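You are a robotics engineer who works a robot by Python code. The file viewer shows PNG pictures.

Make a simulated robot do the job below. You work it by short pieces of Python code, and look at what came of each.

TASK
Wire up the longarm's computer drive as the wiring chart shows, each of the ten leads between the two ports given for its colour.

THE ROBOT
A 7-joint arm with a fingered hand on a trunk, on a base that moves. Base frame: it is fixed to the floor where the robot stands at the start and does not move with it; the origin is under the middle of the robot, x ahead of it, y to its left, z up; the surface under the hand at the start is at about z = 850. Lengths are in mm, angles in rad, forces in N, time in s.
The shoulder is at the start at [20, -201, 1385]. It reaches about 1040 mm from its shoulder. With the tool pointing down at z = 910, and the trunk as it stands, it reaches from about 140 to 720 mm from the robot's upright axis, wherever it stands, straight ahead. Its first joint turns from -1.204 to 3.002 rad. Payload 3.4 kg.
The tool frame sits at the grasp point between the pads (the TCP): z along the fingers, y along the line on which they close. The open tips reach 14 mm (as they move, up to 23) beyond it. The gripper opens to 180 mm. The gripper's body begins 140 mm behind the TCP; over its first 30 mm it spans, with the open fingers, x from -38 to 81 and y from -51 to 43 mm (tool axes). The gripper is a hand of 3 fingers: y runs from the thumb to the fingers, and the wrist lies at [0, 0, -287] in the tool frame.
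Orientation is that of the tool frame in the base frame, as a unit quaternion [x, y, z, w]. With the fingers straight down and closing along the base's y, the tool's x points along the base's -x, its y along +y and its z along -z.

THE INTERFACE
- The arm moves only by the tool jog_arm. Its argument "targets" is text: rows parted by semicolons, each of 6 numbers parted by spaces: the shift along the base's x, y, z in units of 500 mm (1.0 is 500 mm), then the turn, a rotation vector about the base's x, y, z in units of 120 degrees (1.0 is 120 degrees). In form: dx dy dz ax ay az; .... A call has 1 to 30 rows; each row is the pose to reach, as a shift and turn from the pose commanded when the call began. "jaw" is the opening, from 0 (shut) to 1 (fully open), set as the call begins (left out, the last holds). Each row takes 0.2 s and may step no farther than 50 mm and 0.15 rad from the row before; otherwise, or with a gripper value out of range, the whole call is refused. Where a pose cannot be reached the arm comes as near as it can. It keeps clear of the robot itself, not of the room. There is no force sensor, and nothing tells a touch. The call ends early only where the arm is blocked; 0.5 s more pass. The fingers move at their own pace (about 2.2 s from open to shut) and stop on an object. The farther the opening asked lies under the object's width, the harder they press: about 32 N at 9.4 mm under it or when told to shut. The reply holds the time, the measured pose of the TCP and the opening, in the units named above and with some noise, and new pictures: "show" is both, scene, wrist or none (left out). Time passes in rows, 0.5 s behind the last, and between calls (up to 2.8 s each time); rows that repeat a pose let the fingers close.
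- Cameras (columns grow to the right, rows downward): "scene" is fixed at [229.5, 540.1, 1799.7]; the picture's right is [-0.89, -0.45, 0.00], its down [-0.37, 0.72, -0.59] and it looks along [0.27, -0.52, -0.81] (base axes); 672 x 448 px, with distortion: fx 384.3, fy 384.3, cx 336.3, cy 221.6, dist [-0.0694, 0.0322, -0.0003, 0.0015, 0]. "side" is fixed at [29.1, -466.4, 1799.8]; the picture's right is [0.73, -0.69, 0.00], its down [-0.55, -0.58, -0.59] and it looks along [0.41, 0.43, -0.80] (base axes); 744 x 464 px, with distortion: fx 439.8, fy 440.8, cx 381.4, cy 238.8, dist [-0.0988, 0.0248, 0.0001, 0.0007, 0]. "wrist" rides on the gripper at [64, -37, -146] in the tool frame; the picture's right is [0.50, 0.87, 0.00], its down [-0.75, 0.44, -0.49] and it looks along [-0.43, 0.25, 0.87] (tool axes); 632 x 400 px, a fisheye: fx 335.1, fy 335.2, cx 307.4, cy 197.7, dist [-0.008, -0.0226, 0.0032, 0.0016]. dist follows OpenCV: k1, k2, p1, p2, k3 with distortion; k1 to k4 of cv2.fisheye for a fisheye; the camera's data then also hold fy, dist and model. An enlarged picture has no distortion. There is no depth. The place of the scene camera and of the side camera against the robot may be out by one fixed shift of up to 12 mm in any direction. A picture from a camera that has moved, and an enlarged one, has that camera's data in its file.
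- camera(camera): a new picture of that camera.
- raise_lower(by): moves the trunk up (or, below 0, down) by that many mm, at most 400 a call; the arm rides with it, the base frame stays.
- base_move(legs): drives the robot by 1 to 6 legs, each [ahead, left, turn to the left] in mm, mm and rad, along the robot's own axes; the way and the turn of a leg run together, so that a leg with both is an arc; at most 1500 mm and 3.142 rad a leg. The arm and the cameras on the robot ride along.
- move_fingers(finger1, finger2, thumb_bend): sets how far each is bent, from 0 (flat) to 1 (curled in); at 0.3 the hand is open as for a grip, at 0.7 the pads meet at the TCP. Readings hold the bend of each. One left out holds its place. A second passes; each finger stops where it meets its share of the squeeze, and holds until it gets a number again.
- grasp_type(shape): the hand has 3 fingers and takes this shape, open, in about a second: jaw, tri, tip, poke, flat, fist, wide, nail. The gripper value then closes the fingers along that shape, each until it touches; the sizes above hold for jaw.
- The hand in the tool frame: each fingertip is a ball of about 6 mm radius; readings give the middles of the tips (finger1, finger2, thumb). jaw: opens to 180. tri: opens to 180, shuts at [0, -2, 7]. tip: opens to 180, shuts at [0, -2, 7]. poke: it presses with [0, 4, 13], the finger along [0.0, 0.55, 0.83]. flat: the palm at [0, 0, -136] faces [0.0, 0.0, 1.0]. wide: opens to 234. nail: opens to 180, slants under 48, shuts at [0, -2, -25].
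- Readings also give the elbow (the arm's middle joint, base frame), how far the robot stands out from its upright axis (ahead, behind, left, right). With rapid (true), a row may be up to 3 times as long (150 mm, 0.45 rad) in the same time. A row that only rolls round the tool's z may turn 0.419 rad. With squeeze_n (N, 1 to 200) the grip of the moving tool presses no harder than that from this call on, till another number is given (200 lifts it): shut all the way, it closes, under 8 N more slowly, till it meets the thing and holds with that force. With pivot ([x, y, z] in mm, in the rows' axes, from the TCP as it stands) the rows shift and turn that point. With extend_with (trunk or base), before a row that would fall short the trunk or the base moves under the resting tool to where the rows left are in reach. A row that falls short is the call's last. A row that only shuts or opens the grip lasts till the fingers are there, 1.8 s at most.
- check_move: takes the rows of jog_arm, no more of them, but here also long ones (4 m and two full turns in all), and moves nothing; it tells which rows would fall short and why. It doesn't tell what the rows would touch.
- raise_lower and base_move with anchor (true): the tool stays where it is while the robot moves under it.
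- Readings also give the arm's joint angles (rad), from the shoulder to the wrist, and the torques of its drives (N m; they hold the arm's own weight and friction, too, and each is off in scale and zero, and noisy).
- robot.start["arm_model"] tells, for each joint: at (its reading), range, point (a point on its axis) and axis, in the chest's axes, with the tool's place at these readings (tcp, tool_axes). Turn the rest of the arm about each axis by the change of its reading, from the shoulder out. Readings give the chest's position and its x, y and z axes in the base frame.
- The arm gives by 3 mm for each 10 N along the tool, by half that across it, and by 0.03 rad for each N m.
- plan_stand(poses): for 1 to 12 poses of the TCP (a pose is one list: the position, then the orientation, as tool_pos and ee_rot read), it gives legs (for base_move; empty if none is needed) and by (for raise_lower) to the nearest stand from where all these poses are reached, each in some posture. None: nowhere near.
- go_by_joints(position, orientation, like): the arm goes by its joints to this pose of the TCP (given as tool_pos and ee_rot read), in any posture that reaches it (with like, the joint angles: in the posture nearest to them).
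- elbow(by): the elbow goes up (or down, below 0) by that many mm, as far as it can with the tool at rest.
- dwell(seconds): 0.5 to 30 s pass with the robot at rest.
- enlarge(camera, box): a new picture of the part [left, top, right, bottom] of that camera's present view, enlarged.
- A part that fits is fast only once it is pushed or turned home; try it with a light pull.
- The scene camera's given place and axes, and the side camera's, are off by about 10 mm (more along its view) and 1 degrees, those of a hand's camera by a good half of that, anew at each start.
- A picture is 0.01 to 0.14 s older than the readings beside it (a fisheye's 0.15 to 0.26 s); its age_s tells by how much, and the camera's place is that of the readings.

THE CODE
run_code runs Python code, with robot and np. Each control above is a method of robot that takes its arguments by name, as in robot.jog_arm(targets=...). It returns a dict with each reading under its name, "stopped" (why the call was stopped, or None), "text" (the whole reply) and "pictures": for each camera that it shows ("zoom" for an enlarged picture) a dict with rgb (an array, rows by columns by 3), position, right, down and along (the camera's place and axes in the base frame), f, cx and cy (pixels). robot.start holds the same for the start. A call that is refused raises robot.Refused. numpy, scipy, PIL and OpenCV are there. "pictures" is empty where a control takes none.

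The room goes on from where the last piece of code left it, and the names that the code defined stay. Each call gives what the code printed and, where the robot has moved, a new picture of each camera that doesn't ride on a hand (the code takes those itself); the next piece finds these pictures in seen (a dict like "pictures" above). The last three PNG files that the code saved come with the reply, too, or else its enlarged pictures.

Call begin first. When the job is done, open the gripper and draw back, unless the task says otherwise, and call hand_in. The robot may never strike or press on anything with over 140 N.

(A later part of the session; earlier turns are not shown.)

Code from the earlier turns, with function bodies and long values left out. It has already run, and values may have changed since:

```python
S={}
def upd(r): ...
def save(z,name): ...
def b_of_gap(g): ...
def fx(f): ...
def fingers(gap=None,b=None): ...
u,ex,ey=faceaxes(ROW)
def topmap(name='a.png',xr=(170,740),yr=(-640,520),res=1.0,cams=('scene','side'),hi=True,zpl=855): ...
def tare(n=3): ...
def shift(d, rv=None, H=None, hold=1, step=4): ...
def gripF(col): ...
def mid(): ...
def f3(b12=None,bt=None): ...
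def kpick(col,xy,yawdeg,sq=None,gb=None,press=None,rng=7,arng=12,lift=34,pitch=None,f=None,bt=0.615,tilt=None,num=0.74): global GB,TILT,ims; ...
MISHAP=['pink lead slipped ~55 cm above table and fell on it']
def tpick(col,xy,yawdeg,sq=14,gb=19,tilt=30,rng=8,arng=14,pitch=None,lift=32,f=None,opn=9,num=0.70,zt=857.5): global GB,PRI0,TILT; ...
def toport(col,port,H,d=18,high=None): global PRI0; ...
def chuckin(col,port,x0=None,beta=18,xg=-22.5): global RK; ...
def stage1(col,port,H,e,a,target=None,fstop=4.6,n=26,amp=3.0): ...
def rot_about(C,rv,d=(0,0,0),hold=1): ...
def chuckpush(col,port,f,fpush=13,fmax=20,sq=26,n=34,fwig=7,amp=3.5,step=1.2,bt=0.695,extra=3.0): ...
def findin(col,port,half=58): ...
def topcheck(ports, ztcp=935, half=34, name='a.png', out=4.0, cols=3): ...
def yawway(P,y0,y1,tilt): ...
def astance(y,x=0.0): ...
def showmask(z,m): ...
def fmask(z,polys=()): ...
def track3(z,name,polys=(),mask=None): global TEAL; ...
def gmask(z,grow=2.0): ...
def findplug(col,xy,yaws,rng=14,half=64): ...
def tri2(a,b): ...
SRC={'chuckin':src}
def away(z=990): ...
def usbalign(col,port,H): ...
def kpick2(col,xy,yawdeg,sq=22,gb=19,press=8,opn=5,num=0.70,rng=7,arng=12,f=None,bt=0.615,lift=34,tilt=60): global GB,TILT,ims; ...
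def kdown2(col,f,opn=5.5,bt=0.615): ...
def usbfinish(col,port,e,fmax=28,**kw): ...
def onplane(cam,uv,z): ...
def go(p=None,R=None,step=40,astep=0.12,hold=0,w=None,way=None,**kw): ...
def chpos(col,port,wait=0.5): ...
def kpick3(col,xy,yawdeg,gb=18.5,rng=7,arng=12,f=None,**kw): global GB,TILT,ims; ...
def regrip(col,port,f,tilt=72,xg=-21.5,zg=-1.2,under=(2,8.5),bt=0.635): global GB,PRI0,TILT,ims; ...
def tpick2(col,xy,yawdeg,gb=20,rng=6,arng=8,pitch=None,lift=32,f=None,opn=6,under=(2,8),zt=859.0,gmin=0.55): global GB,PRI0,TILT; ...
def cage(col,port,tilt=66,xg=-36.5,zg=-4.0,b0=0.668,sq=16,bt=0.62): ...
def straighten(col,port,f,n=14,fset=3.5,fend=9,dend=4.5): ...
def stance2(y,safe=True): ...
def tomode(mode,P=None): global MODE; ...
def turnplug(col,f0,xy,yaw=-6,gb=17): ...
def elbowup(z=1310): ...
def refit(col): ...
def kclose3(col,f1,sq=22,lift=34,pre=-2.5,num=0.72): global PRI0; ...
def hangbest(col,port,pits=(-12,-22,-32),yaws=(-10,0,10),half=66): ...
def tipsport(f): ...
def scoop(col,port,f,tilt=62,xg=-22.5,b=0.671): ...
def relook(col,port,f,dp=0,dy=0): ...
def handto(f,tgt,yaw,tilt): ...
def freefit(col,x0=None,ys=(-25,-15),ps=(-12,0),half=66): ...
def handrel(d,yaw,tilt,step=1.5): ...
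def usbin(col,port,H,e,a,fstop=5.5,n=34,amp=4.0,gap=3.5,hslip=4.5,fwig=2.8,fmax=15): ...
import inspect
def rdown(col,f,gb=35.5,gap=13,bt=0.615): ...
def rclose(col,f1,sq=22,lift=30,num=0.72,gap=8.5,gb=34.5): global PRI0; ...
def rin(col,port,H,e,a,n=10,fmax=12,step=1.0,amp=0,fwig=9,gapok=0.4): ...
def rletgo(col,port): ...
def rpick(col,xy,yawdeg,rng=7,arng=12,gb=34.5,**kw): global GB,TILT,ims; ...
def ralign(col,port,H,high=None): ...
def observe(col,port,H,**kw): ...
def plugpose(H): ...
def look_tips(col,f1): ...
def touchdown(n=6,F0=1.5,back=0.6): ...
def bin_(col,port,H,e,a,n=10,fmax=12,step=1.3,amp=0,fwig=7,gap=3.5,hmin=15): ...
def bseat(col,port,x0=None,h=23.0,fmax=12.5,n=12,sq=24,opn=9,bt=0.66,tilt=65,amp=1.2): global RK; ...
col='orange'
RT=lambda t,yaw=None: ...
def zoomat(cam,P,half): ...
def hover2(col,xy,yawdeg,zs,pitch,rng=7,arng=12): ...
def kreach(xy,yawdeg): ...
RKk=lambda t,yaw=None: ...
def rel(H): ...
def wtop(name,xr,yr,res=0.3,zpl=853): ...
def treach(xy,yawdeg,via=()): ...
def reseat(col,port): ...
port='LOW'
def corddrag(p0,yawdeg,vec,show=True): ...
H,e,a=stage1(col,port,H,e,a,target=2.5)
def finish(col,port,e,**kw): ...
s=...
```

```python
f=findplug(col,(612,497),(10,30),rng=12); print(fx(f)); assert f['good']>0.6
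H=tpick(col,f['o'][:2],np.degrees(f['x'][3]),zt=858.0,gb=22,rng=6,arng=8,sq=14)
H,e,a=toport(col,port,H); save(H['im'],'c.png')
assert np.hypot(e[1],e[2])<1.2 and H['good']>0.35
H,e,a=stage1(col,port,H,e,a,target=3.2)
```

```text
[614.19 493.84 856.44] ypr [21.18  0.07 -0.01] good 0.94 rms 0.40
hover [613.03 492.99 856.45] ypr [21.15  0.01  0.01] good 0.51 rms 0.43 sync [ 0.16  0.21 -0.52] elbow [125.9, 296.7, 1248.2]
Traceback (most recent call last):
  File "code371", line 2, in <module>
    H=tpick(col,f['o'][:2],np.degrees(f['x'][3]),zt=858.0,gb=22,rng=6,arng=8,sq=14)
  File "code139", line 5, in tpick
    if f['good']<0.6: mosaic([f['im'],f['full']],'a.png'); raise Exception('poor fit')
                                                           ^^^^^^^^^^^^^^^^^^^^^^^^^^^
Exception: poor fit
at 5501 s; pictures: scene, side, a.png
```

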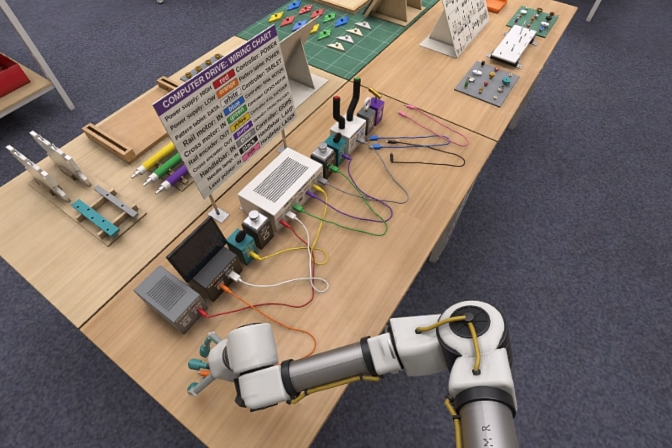

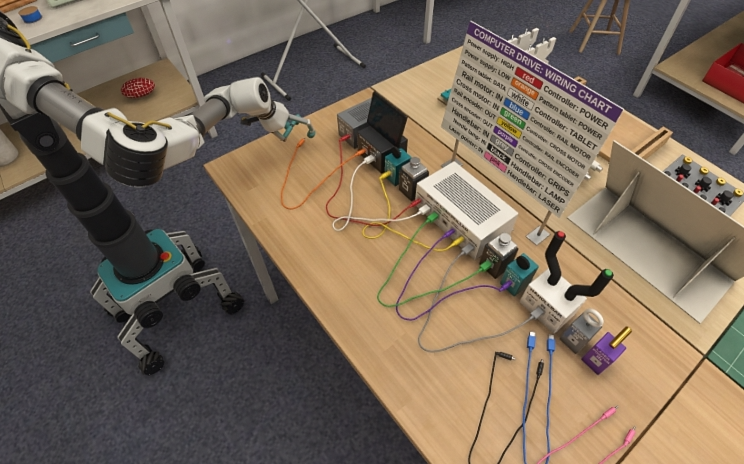

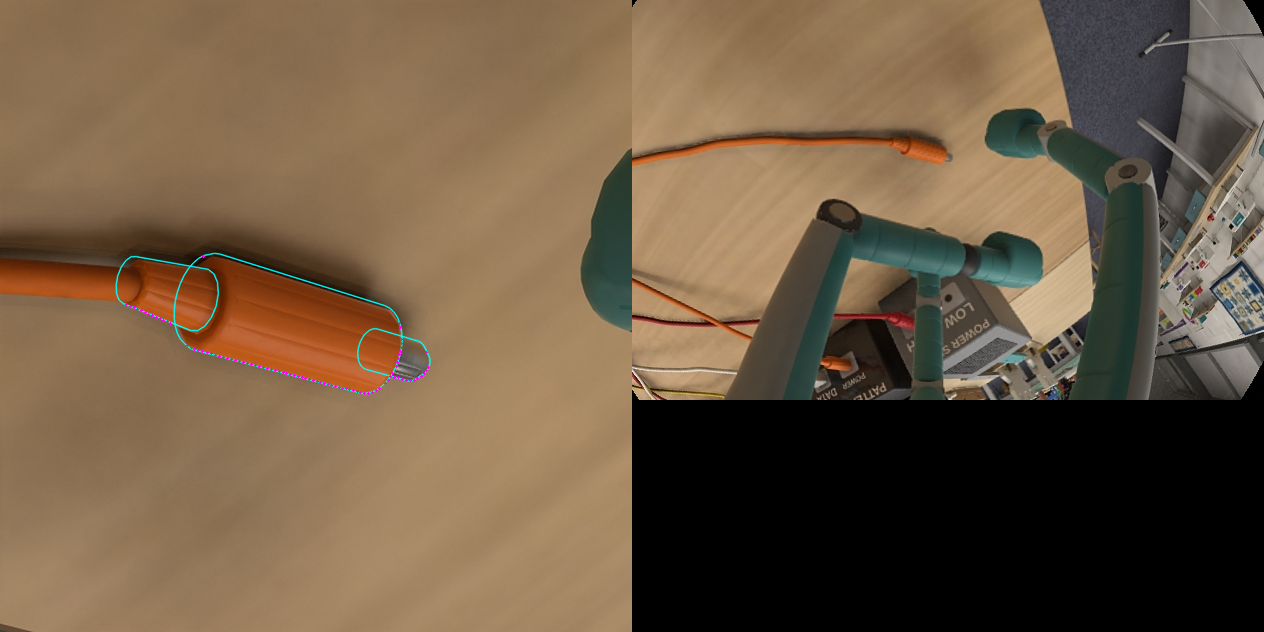

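```python
f=findplug(col,(613,493),(21,),rng=4); print(fx(f)); f['good']=max(f['good'],0.61); f['full']=f['im']; f['pitch']=None
H=tpick(col,f['o'][:2],np.degrees(f['x'][3]),zt=858.0,gb=22,sq=14,f=f)
H,e,a=toport(col,port,H); save(H['im'],'c.png')
assert np.hypot(e[1],e[2])<1.2 and H['good']>0.35
H,e,a=stage1(col,port,H,e,a,target=3.2)
```

```text
[612.87 493.   856.45] ypr [21.14  0.01  0.01] good 0.51 rms 0.43
zerr [ 0.2 -0.   0.7]
down [614.33 493.93 856.44] ypr [21.13  0.01  0.01] good 0.91 rms 0.48 [[-19.7, 17.1, 3.1], [-19.8, -18.5, 2.1]] [-0.2  0.1 -0.1]
closed [[7.5, 5.1, 8.7], [-12.5, 5.1, 8.0]] [-1.1 -1.7 -3.3]
held [15.36  1.58 -2.92] ypr [ 8.89  3.55 -0.  ] good 0.47 rms 0.48 [-0.8 -2. ] [[5.8, 2.1, 8.6], [-14.7, 3.9, 9.8]] [0.7, 0.66]
e [-19.02   2.02   0.44] ang [ 2.6 -0.1  0.1] hand 15.0 [-0.7 -2. ] [11.2  3.5] g 0.38 ncc 0.89 F [ 1.4 -0.1 -1.4]
e [-9.48 -0.83  0.04] ang [-0.1 -0.2 -0.2] hand 14.9 [-0.7 -2. ] [11.3  3.3] g 0.39 ncc 0.89 F [ 0.8 -0.2 -0.5]
e [-4.17  0.48 -0.61] ang [ 0.1 -0.3 -0.1] hand 14.9 [-0.7 -2. ] [11.5  3.3] g 0.38 ncc 0.94 F [ 0.7 -0.1 -0.3]
e [-3.67 -0.24 -0.07] ang [ 0.1 -0.3 -0.2] hand 14.9 [-0.7 -2. ] [11.5  3.3] g 0.38 ncc 0.93 F [-0.8  0.4  0.8]
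 [-2.1 -0.1 0.2 a0,-1 h15 F0.1] [-2.0 0.8 1.2 a2,-2 h15 F0.9] [-1.7 0.6 0.9 a3,-4 h14 F1.2] [-1.0 0.3 0.5 a5,-5 h14 F1.0] [-1.0 0.4 0.7 a5,-5 h13 F2.5] [-0.6 0.2 0.6 a4,-6 h13 F1.0] [-0.1 -0.2 0.1 a5,-7 h12 F2.8] [-0.2 -0.0 0.3 a5,-7 h11 F2.2] [-0.6 0.6 1.1 a8,-9 h10 F3.4] [[3.6, -2.9, 6.3], [-14.4, 4.5, 10.4]] g 0.28 ncc 0.92
at 5536 s; pictures: scene, side, c.png, a.png
```

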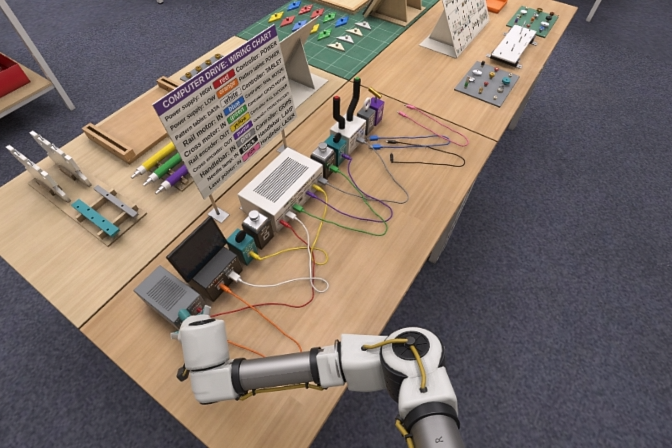

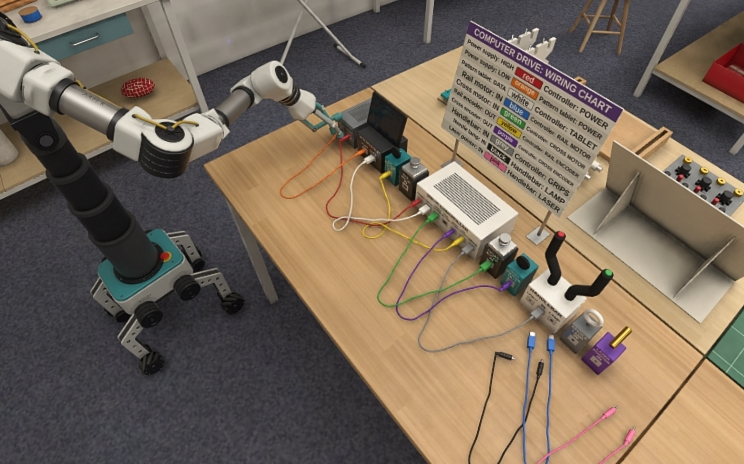

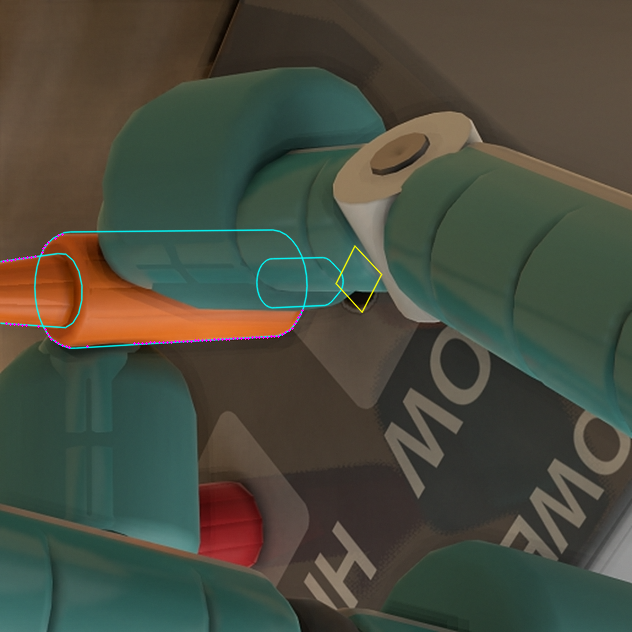

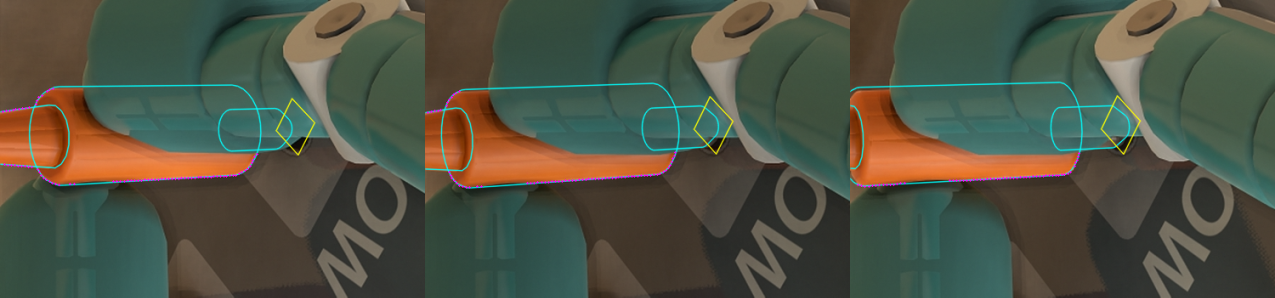

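```python
shift([-20,0,0],step=4); go(S['p']+[-60,35,0],step=12)
T=np.array(S['last']['fingertips'][:2]); zb=(S['p']+S['R'].apply(T))[:,2].min(); go(S['p']+[0,0,859.5-zb],step=6,hold=1); fingers(gap=24); go(S['p']+[0,0,50],step=15,hold=1); upd(robot.dwell(seconds=3))
c=S['p'][:2]+12*u[:2]; f=findplug(col,c,(-10,15,40),rng=16); print(c,fx(f)); save(f['im'],'b.png')
def sym():
    T=np.array(S['last']['fingertips'][:2]); return abs(T[:,0].mean())<1.6 and abs(T[0,1]-T[1,1])<2.5
```

```text
[616.5  454.82] [629.98 452.79 856.45] ypr [7.81 0.03 0.  ] good 0.93 rms 0.38
at 5546 s; pictures: scene, side, b.png
```

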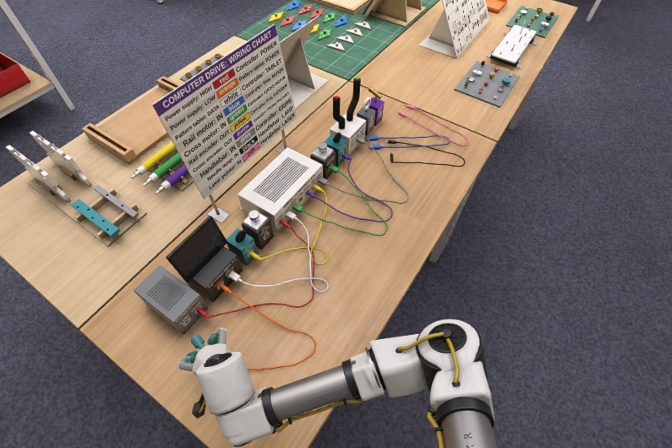

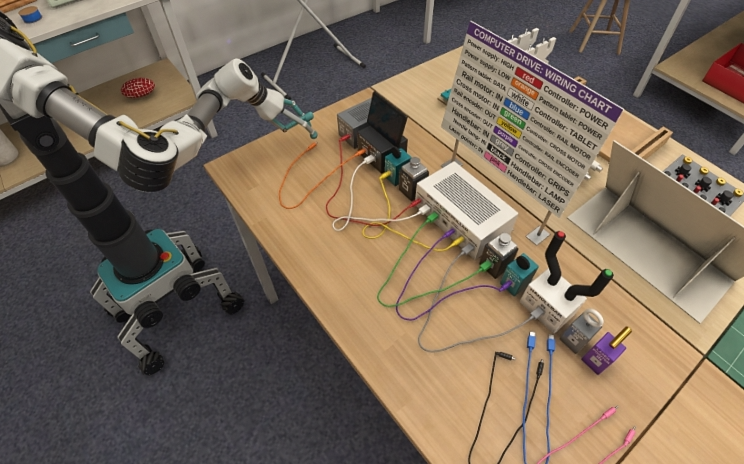

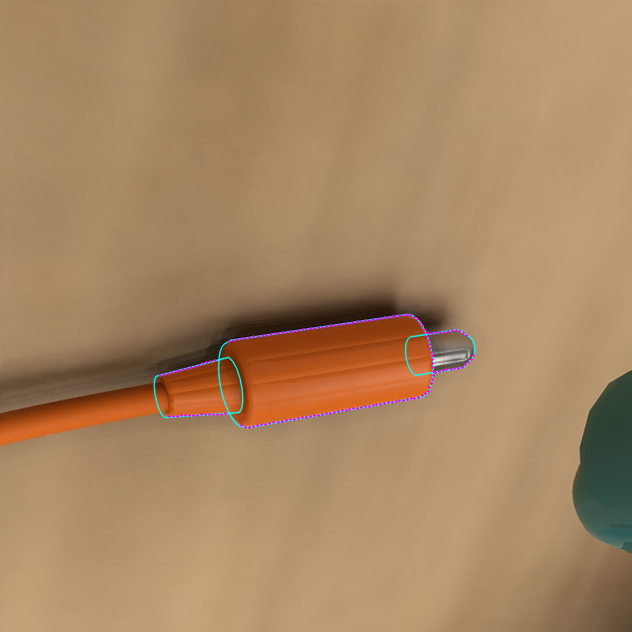

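```python
H=tpick(col,f['o'][:2],np.degrees(f['x'][3]),zt=859.0,gb=22,sq=14,rng=6,arng=8); assert sym()
H,e,a=toport(col,port,H); save(H['im'],'c.png')
assert np.hypot(e[1],e[2])<1.2 and H['good']>0.35 and sym()
H,e,a=stage1(col,port,H,e,a,target=3.2)
```

```text
hover [629.62 453.19 856.44] ypr [7.46 0.05 0.01] good 0.88 rms 0.51 sync [ 0.27 -0.46 -0.11] elbow [127.2, 302.0, 1239.0]
zerr [ 0.5  0.4 -0.8]
down [631.93 452.23 856.45] ypr [ 7.57  0.01 -0.03] good 0.95 rms 0.56 [[-19.7, 17.5, 4.0], [-19.2, -15.7, 3.5]] [-0.3  0.1 -0.1]
closed [[8.3, 5.2, 9.2], [-10.2, 5.1, 8.2]] [-0.7  0.7 -4. ]
held [17.63 -3.34 -4.62] ypr [-8.78  1.11  0.  ] good 0.58 rms 0.47 [-0.6 -4.3] [[8.3, 5.2, 9.2], [-10.7, 1.6, 8.6]] [0.68, 0.68]
Traceback (most recent call last):
  File "code374", line 1, in <module>
    H=tpick(col,f['o'][:2],np.degrees(f['x'][3]),zt=859.0,gb=22,sq=14,rng=6,arng=8); assert sym()
                                                                                            ~~~^^
AssertionError
at 5566 s; pictures: scene, side, a.png
```

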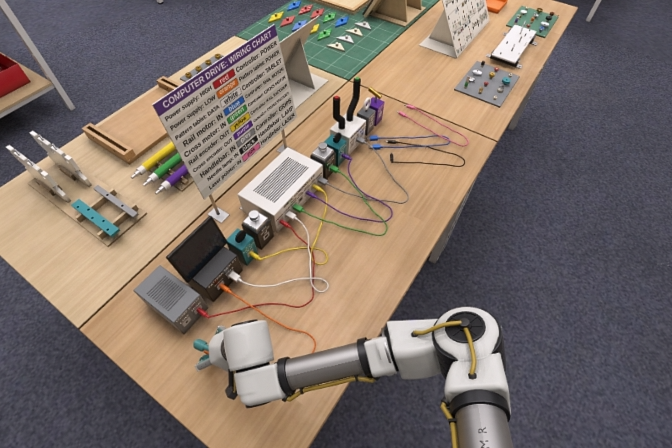

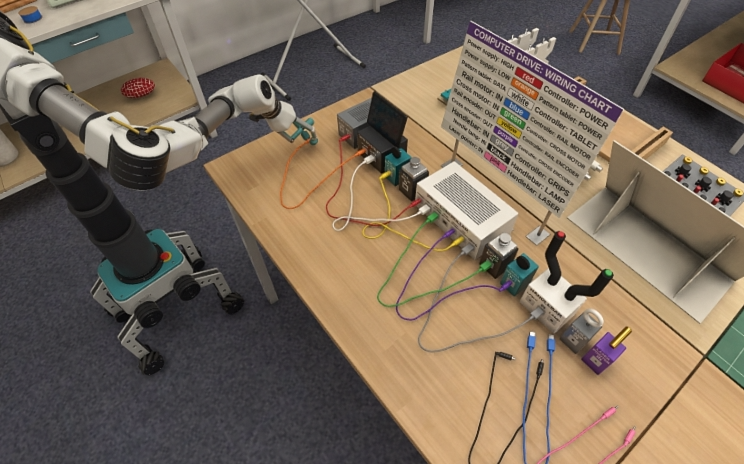

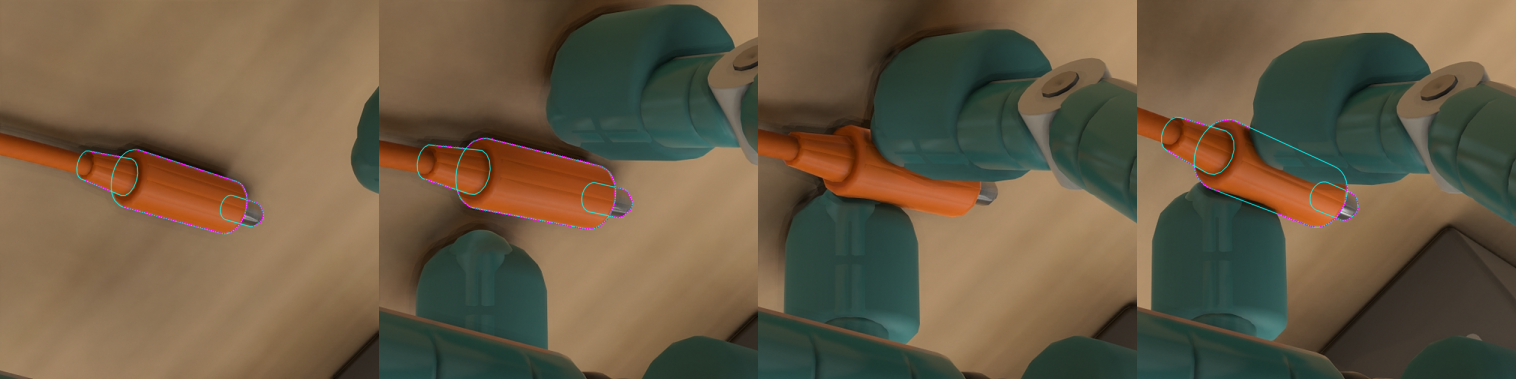

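```python
def tset(col,H):
    T=np.array(S['last']['fingertips'][:2]); zb=(S['p']+S['R'].apply(T))[:,2].min(); go(S['p']+[0,0,859.5-zb],step=8,hold=1)
    o,Rp=plugpose(H); fingers(gap=24); go(S['p']+[0,0,40],step=15,hold=1); upd(robot.dwell(seconds=1.5))
    yw=np.degrees(Rp.as_euler('ZYX')[0]); return findplug(col,o[:2],(yw-10,yw+12),rng=10)
def tpick_even(col,f,zt=860.0,tries=3,**kw):
    for k in range(tries):
        H=tpick(col,f['o'][:2],np.degrees(f['x'][3]),zt=zt,rng=7,arng=8,**kw)
        if sym() and abs(np.degrees(H['x'][3]))<6.5 and H['good']>0.4: return H
        if k<tries-1: f=tset(col,H); print('again',fx(f)); zt+=0.3
    raise Exception('uneven')
f=tset(col,H); print(fx(f))
H=tpick_even(col,f,gb=22,sq=14)
H,e,a=toport(col,port,H); save(H['im'],'c.png')
assert np.hypot(e[1],e[2])<1.2 and H['good']>0.35 and sym()
H,e,a=stage1(col,port,H,e,a,target=3.2)
```

```text
[630.06 453.11 856.45] ypr [11.78  0.03  0.  ] good 0.98 rms 0.38
hover [629.8  452.28 856.44] ypr [11.78  0.06  0.01] good 0.96 rms 0.44 sync [-0.21 -0.39 -0.17] elbow [126.4, 300.9, 1243.0]
zerr [-0.   0.7  0.7]
down [630.68 452.88 856.44] ypr [11.72  0.13 -0.01] good 0.91 rms 0.42 [[-17.6, 16.8, 3.9], [-18.8, -17.5, 3.4]] [-0.8  0.1  0.7]
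closed [[8.7, 5.4, 8.7], [-10.2, 5.3, 8.7]] [-0.4  0.6 -2.8]
held [20.31  0.29 -4.73] ypr [ 0.2 -0.   0. ] good 0.56 rms 0.43 [ 0.2 -4.7] [[8.7, 5.4, 8.7], [-10.2, 5.3, 8.7]] [0.68, 0.68]
e [-17.14   0.06   0.31] ang [ 0.3 -0.4 -0.4] hand 20.3 [ 0.1 -5.1] [ 0.5 -0.3] g 0.57 ncc 0.97 F [ 0.5 -0.  -0.6]
e [-10.53  -0.01  -0.22] ang [ 0.4 -0.4 -0.4] hand 20.3 [ 0.2 -5. ] [ 0.6 -0.3] g 0.53 ncc 0.97 F [ 0.4 -0.2 -0.4]
e [-4.63 -0.21 -0.2 ] ang [ 0.5 -0.5 -0.4] hand 20.3 [ 0.2 -5.1] [ 0.7 -0.5] g 0.55 ncc 0.96 F [ 0.3  0.1 -0.4]
e [-3.1   0.32 -0.02] ang [ 0.5 -0.5 -0.3] hand 20.3 [ 0.2 -5.1] [ 0.7 -0.4] g 0.55 ncc 0.96 F [ 0.3  0.1 -0.3]
Traceback (most recent call last):
  File "code375", line 15, in <module>
    H,e,a=stage1(col,port,H,e,a,target=3.2)
          ~~~~~~^^^^^^^^^^^^^^^^^^^^^^^^^^^
  File "code300", line 9, in observe
    if H['good']<0.2: save(H['im'],'c.png'); raise Exception('lost plug')
                                             ^^^^^^^^^^^^^^^^^^^^^^^^^^^^
Exception: lost plug
at 5604 s; pictures: scene, side, a.png, c.png
```

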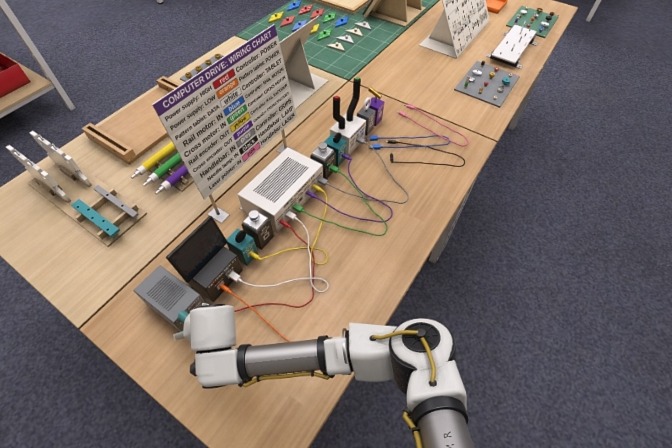

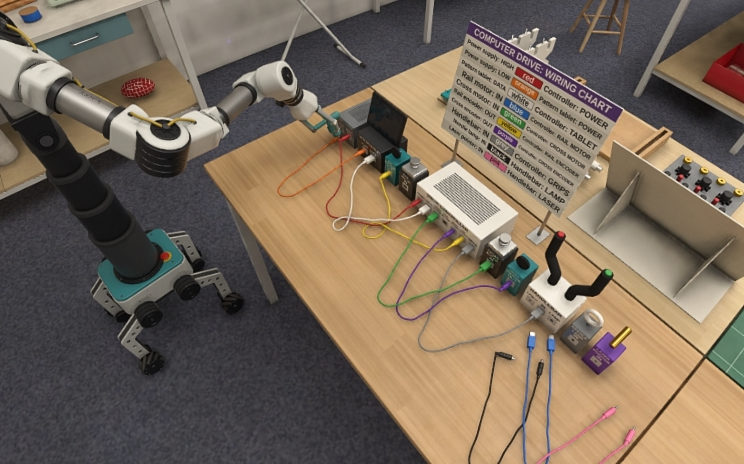

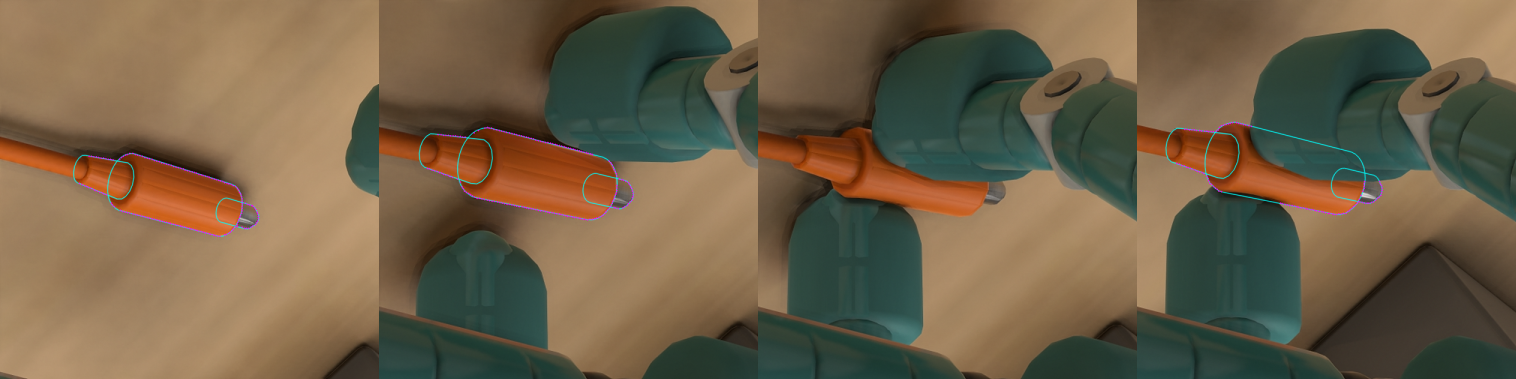

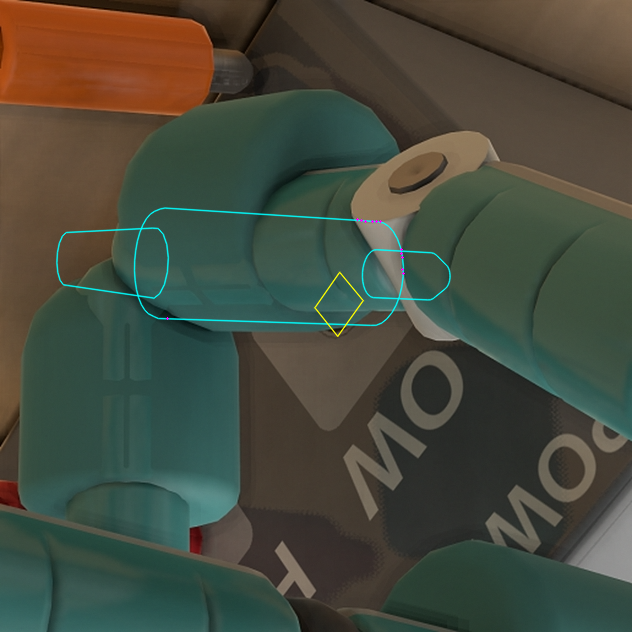

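```python
MISHAP.append('orange plug squeezed out at the mouth of LOW, fell ~4 cm')
fingers(gap=22); shift([-25,0,25],step=8); go(np.array([560,400,1000.]),RT(35))
topmap('b.png',(460,760),(300,560),0.45,cams=('side',))
```

```text
at 5608 s; pictures: scene, side, b.png
```

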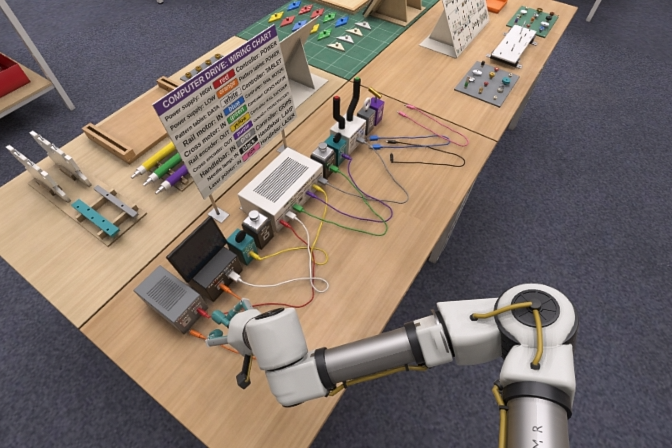

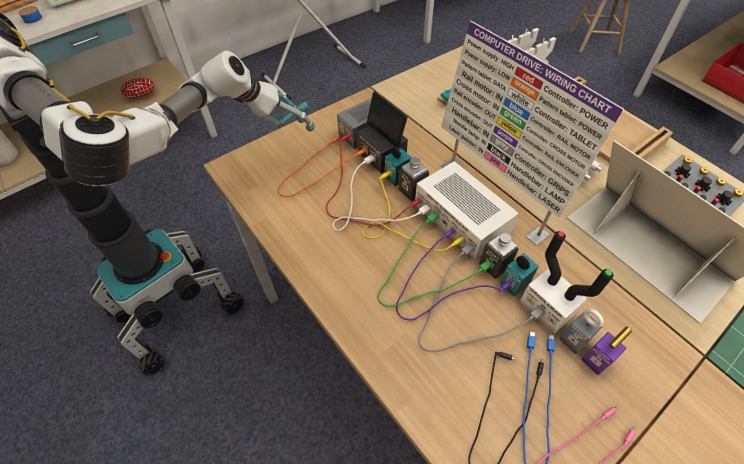

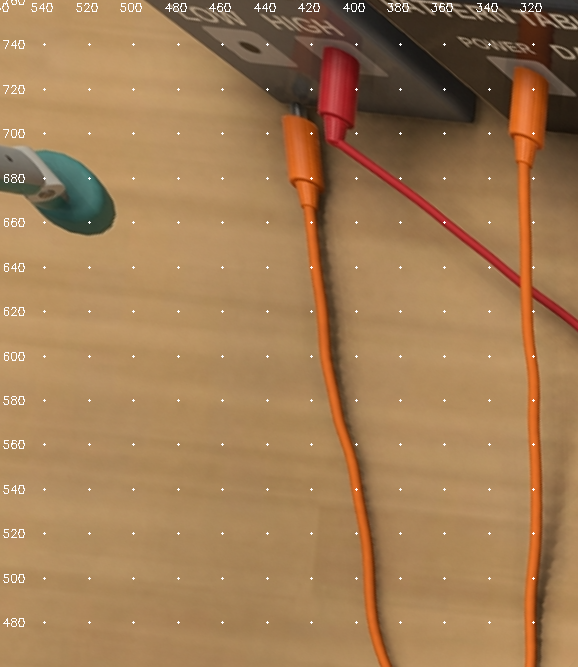

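```python
corddrag((570,405),8,(-72,-4))
tomode('K'); elbowup(); upd(robot.dwell(seconds=3))
topmap('b.png',(520,760),(340,560),0.45,cams=('side',))
```

```text
0.3 -0.9 -1.9 -2.7 -4.9 [7.01 5.97]
-2.7 -3.7 -5.6 -4.8
at 5640 s; pictures: scene, side, b.png
```

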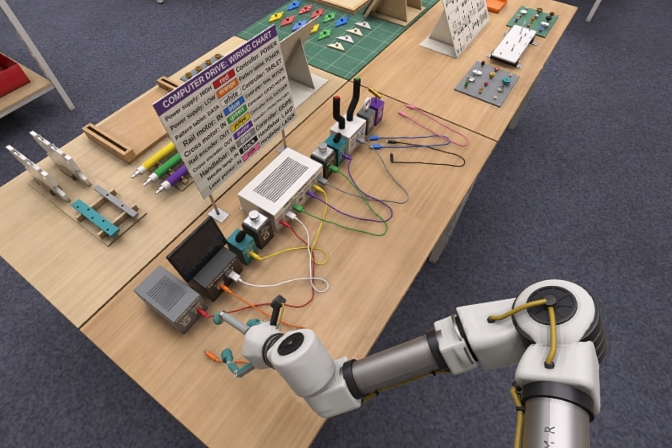

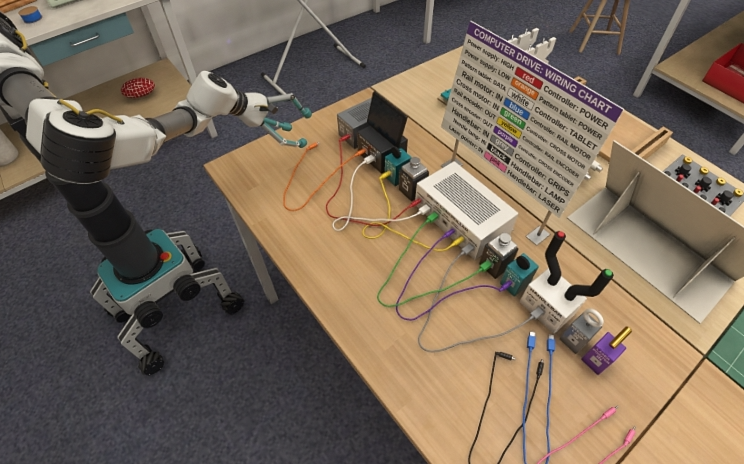

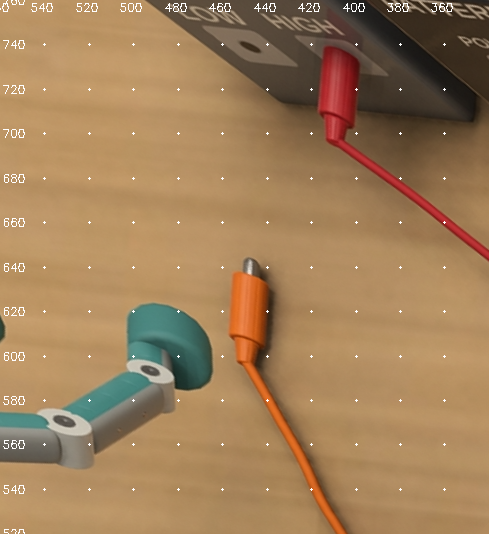

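```python
H=kpick(col,(635,447),-3,gb=19,rng=7,arng=10,sq=16,tilt=54); print(rel(H),sym())
```

```text
hover [632.39 447.6  856.44] ypr [-4.58  0.03 -0.01] good 0.61 rms 0.60 sync [-0.68  0.67  0.68] elbow [93.1, 298.7, 1219.9]
down [632.2  447.43 856.43] ypr [-4.12  0.11 -0.  ] good 0.53 rms 0.51 [[-20.7, -13.4, -0.6], [-18.2, 15.0, -0.2]]  -1.2 -3.5 -5.1 -4.7 -6.8 -10.2
closed [[9.6, 3.8, 6.2], [-10.9, 3.4, 5.3]] [-2.  -0.1 -2.4]
held [19.66  0.97 -0.38] ypr [ 0.73  0.63 -0.  ] good 0.74 rms 0.52 [ 0.7 -0.2] balls [-0.5  0.5  1.1] [[9.7, 6.0, 6.1], [-10.7, 6.6, 5.8]] [0.68, 0.68]
[[-20.0, -10.4, 1.4], [-20.3, 10.0, 1.1]] True
at 5663 s; pictures: scene, side, a.png
```

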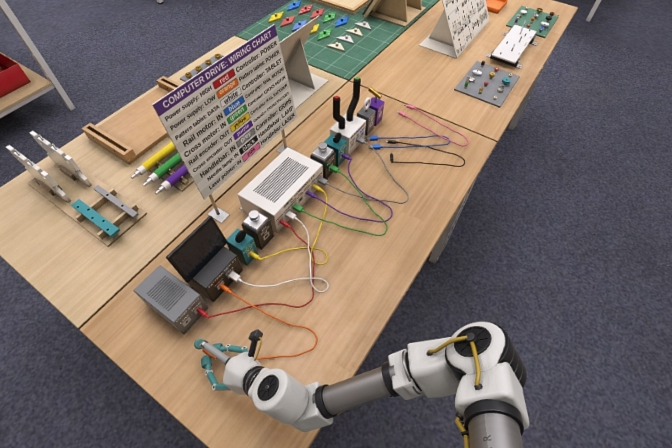

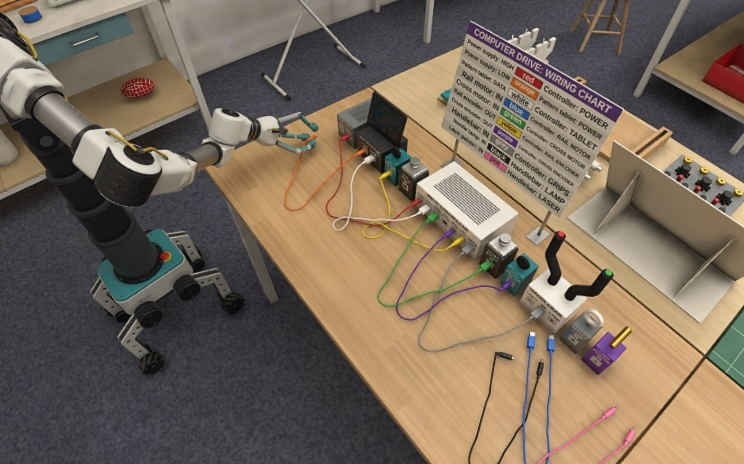

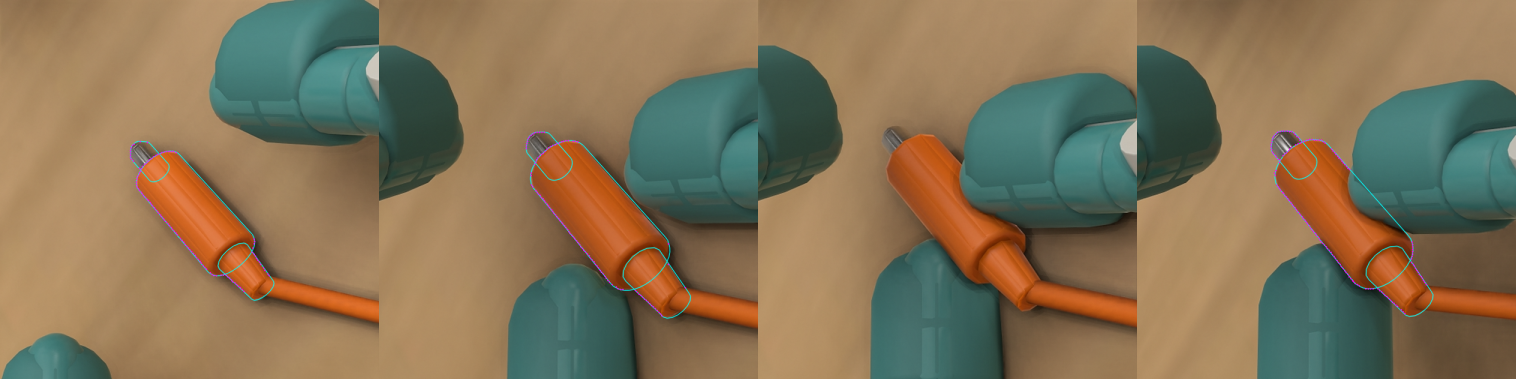

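```python
f3(None,0.643); H=refit(col); PRI0=H['pri']
H,e,a=toport(col,port,H); save(H['im'],'c.png')
assert np.hypot(e[1],e[2])<1.2 and H['good']>0.35 and sym()
shift([0.8,-0.6*e[1],-0.6*e[2]]); tare(2); H,e,a=observe(col,port,H)
import inspect
s=inspect.getsource(bin_).replace("if e[0]>l-gap or","if H['at'][1]<z0-1.6 or e[0]>l-gap or").replace("k=0; yw=0","k=0; yw=0; z0=H['at'][1]").replace("        s_+=' [","        print(' [",1).replace("H['at'][1],F)\n","H['at'][1],F),end='')\n"); SRC['bin_']=s; exec(s)
H,e,a=bin_(col,port,H,e,a,n=11,fmax=7,step=1.1,hmin=H['x'][0]-4,gap=4.5)
```

```text
held [19.62 -2.22  1.5 ] ypr [-3.02  0.86 -0.  ] good 0.69 rms 0.47 tips in plug [[-20.3, -10.1, -1.6], [-19.6, 8.9, 3.8]] [[11.2, 7.5, 5.9], [-7.7, 2.0, 4.2]]
e [-17.47  -0.45   0.26] ang [-0.4 -0.9  0.3] hand 19.7 [-1.   1.5] [-3.3  0.3] g 0.76 ncc 0.95 F [ 0.  -0.1  0.1]
e [-9.39  0.23 -0.18] ang [-0.2 -0.8  0.2] hand 19.6 [-1.1  1.6] [-3.2  0.3] g 0.73 ncc 0.94 F [ 1.4  0.3 -0.7]
e [-5.4   0.14 -0.24] ang [-0.2 -0.8  0.1] hand 19.6 [-1.1  1.6] [-3.1  0.3] g 0.73 ncc 0.95 F [ 2.1  0.2 -1. ]
e [-3.61 -0.2  -0.07] ang [-0.2 -0.7  0.2] hand 19.6 [-1.1  1.6] [-3.1  0.4] g 0.73 ncc 0.93 F [ 1.7  0.1 -0.6]
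Traceback (most recent call last):
  File "code379", line 3, in <module>
    assert np.hypot(e[1],e[2])<1.2 and H['good']>0.35 and sym()
           ^^^^^^^^^^^^^^^^^^^^^^^^^^^^^^^^^^^^^^^^^^^^^^^^^^^^
AssertionError
at 5675 s; pictures: scene, side, c.png
```

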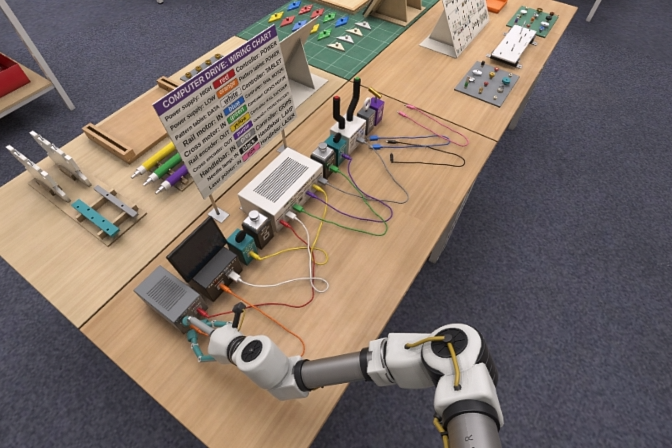

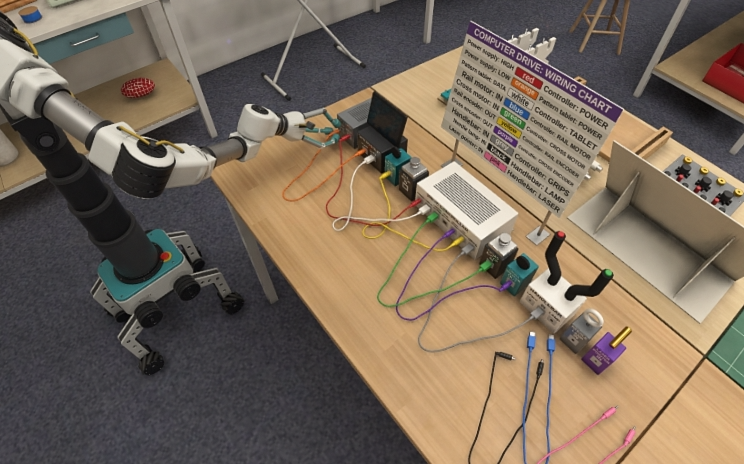

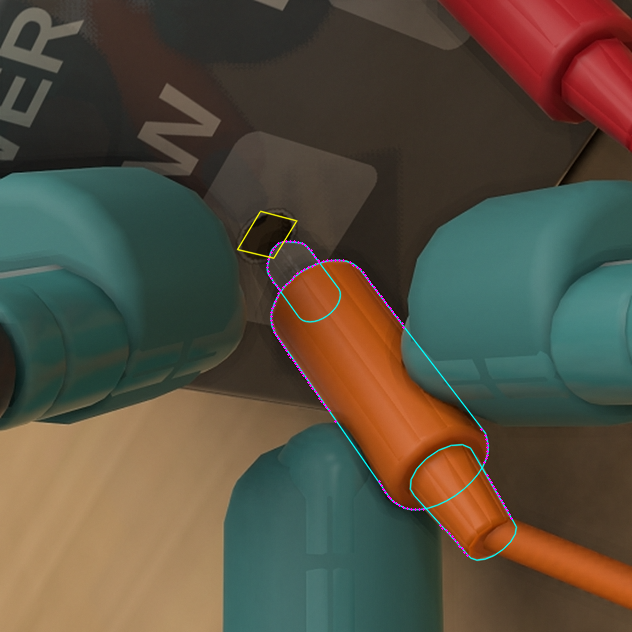

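```python
def tipprior(col,H,sy=0.5,sz=1.2):
    T=np.array(S['last']['fingertips'][:2]); Fo,FR=gripF(col); m=FR.inv().apply(T.mean(0)-Fo); H['pri']=(m[1],m[2]-1.0,sy,sz); return H
H=tipprior(col,H); H,e,a=observe(col,port,H)
shift([1.2,-0.8*e[1],-0.8*e[2]]); tare(2); H,e,a=observe(col,port,H)
s=inspect.getsource(bin_).replace("if e[0]>l-gap or","if H['at'][1]<z0-1.6 or e[0]>l-gap or").replace("k=0; yw=0","k=0; yw=0; z0=H['at'][1]").replace("        s_+=' [","        print(' [",1).replace("H['at'][1],F)\n","H['at'][1],F),end='')\n"); SRC['bin_']=s; exec(s)
H,e,a=bin_(col,port,H,e,a,n=11,fmax=7,step=1.1,hmin=H['x'][0]-4,gap=4.5)
```

```text
e [-4.15 -0.48  0.4 ] ang [ 0.2 -0.2  0.2] hand 19.0 [-1.5  2.3] [-2.8  1. ] g 0.73 ncc 0.94 F [ 1.2  0.3 -0.7]
e [-2.77 -0.05  0.55] ang [ 0.2 -0.1  0.2] hand 19.0 [-1.6  2.4] [-2.8  1. ] g 0.72 ncc 0.90 F [ 0.9 -0.  -0.6]
 [-2.3 0.0 0.3 a0,-0,0 h19.0 z2.4 F3.7] [-0.8 0.5 -0.1 a0,0,0 h19.0 z2.4 F5.0] [-0.6 0.0 0.3 a-0,0,0 h18.8 z2.5 F4.5] [0.0 0.0 0.4 a-1,0,0 h18.6 z2.4 F4.1] [0.4 -0.0 0.4 a-1,0,0 h18.1 z2.4 F6.0] [1.2 0.1 0.2 a-0,-1,0 h17.9 z2.4 F7.0] [[11.2, 7.5, 5.9], [-7.7, 2.0, 4.2], [-0.5, -20.3, 6.6]] g 0.67 ncc 0.96
at 5681 s; pictures: scene, side, a.png
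```

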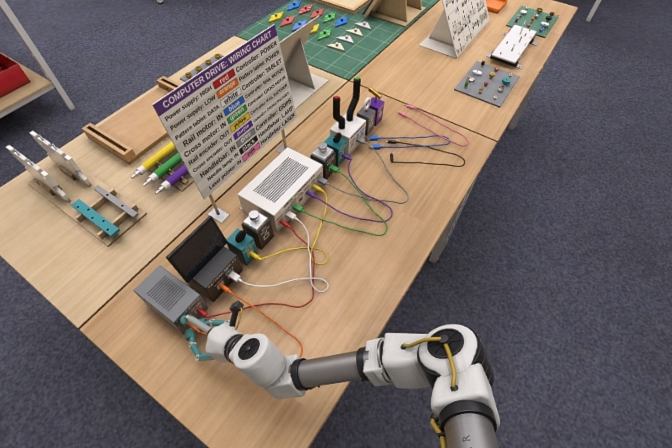

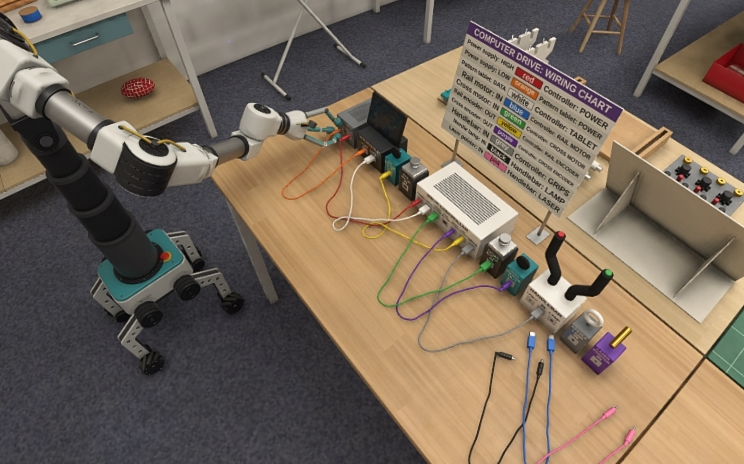

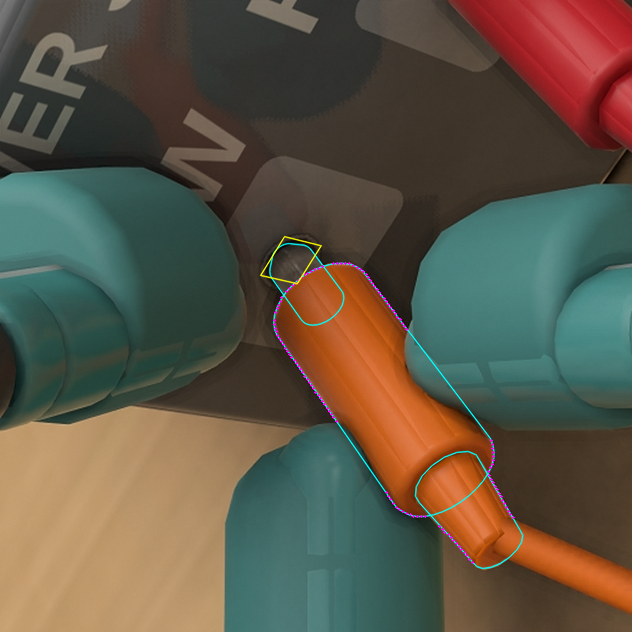

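```python
H,e,a=bin_(col,port,H,e,a,n=10,fmax=14,step=1.2,hmin=H['x'][0]-3.5,gap=3.5,amp=1.2,fwig=9)
```

```text
[1.4 -0.0 0.3 a1,-1,0 h17.6 z2.4 F7.2] [1.5 -0.2 0.6 a1,-2,0 h16.9 z2.3 F8.6] [1.9 -0.1 0.4 a1,-2,0 h16.1 z2.1 F7.7] [1.8 -0.2 0.6 a0,-1,0 h14.1 z1.7 F7.4] [[11.1, 8.0, 5.0], [-7.2, 2.9, 3.8], [-0.1, -19.2, 6.9]] g 0.67 ncc 0.94
at 5683 s; pictures: scene, side, a.png
```

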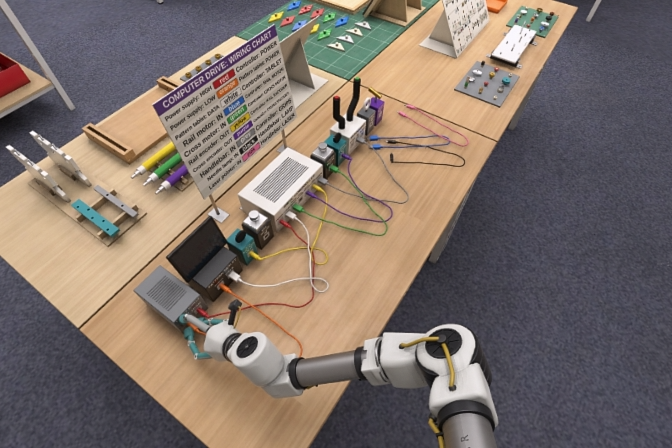

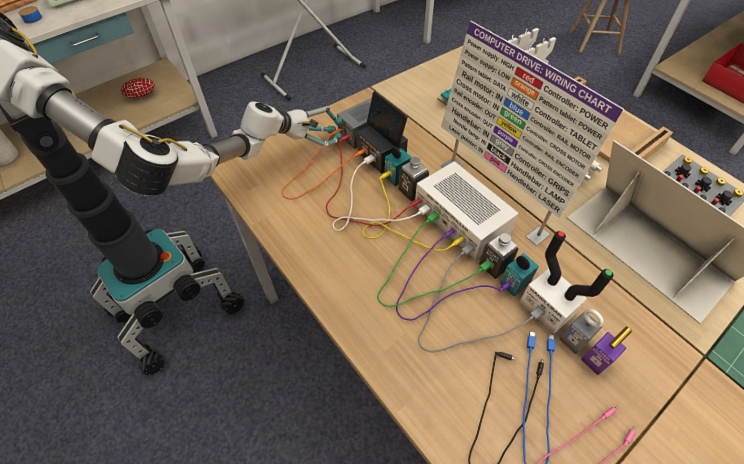

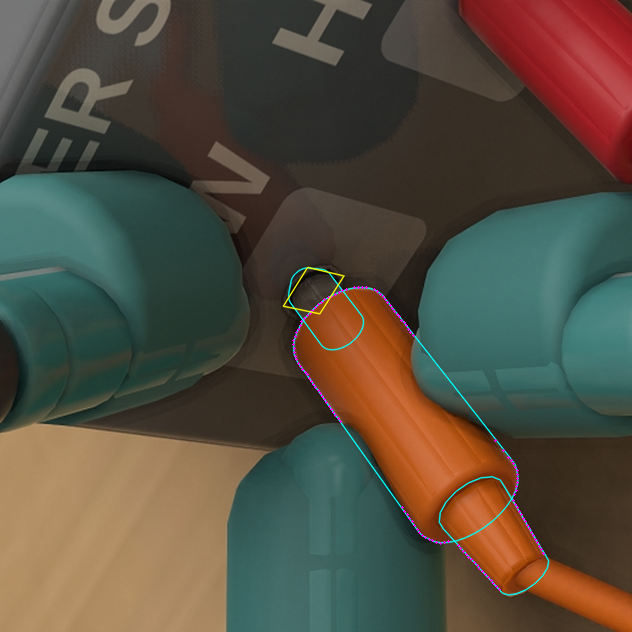

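```python
shift([0.6,0,-1.5]); shift([0.4,0,-1.3]); f3(b_of_gap(23),0.61); shift([-12,0,2],step=4); shift([-12,0,10],step=6)
f=hangbest(col,port,pits=(-8,-16,-24)); S['hx'][5]=0; save(f['im'],'b.png'); assert f['good']>0.4 and f['tip'][0]>0.8
COPEN=(0.645,0.62); f=chuckin(col,port); save(f['im'],'c.png'); assert f['good']>0.35 and f['depth']>0.5 and abs(f['tips'][:2,1].mean())<2.5
f=chuckpush(col,port,f,n=40,extra=1.6)
```

```text
tip [ 3.7  0.4 -0.3] ang [-0.2 -7.1 -4.1] tips [[-36.8, -18.6, 9.2], [-38.9, 19.3, 12.5], [-13.0, -0.5, 39.1]] g 0.91
depth 2.8 ang [ 0.2 -6.4 -0.3] tips [[-45.9, -15.7, 8.1], [-46.1, 18.2, 8.3], [-31.7, 0.2, 40.0]] g 0.89 ncc 0.97 F [-6.2 -2.2  0.5]
depth 2.6 ang [ 0.3 -6.3 -0.3] tips [[-41.9, -17.1, -8.0], [-42.0, 16.8, -7.9], [-27.8, -1.1, 23.9]] g 0.92 ncc 0.97 F [-6.6 -2.6  0.7]
depth 2.6 ang [ 0.5 -6.1 -0.1] tips [[-27.0, -16.8, -8.9], [-27.1, 17.2, -8.8], [-13.0, -0.8, 23.1]] g 0.91 ncc 0.93 F [-4.7 -2.1  0.4]
depth 2.6 ang [ 0.5 -6.1 -0. ] tips [[-27.1, -16.5, -9.0], [-27.1, 17.4, -9.0], [-13.0, -0.5, 22.9]] g 0.90 ncc 0.94 F [-4.1 -2.1 -0.3]
grip [[7.8, 5.5, 6.0], [-9.6, 5.8, 5.2], [-0.3, -9.0, 8.5]] [-1.   0.1 -2.8]
gap0 6.7  [0.3 0.5 -2.1|0,-3] [0.4 0.3 -2.2|2,-2] [0.8 -0.3 -1.2|4,-2] [0.9 -0.3 -1.4|7,-2] [2.1 -1.9 -1.2|8,-3] [2.7 2.6 -0.7|6,-1] [3.5 0.4 -0.7|10,-2] [4.1 0.3 -0.1|11,-2] [5.0 0.3 -1.8|11,-2] [6.0 -1.6 -0.7|10,-3] [7.6 1.5 0.5|9,-0] [8.3 0.1 1.4|11,-2] [9.0 -0.4 -0.3|12,-4] [9.7 -0.6 -0.4|14,-5] [9.7 0.1 -0.8|10,-1]
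[[7.9, 8.2, 5.9], [-9.4, 9.8, 5.3], [0.2, -6.2, 5.8]]
depth 9.4 ang [ 0.3  0.7 -0. ] tips [[-36.2, -16.5, -1.8], [-36.1, 18.4, -1.6], [-26.6, -0.2, 30.7]] g 0.92 ncc 0.97 F [-0.1  0.1  0.2]
GAP -0.1
at 5730 s; pictures: scene, side, b.png, c.png, a.png
```

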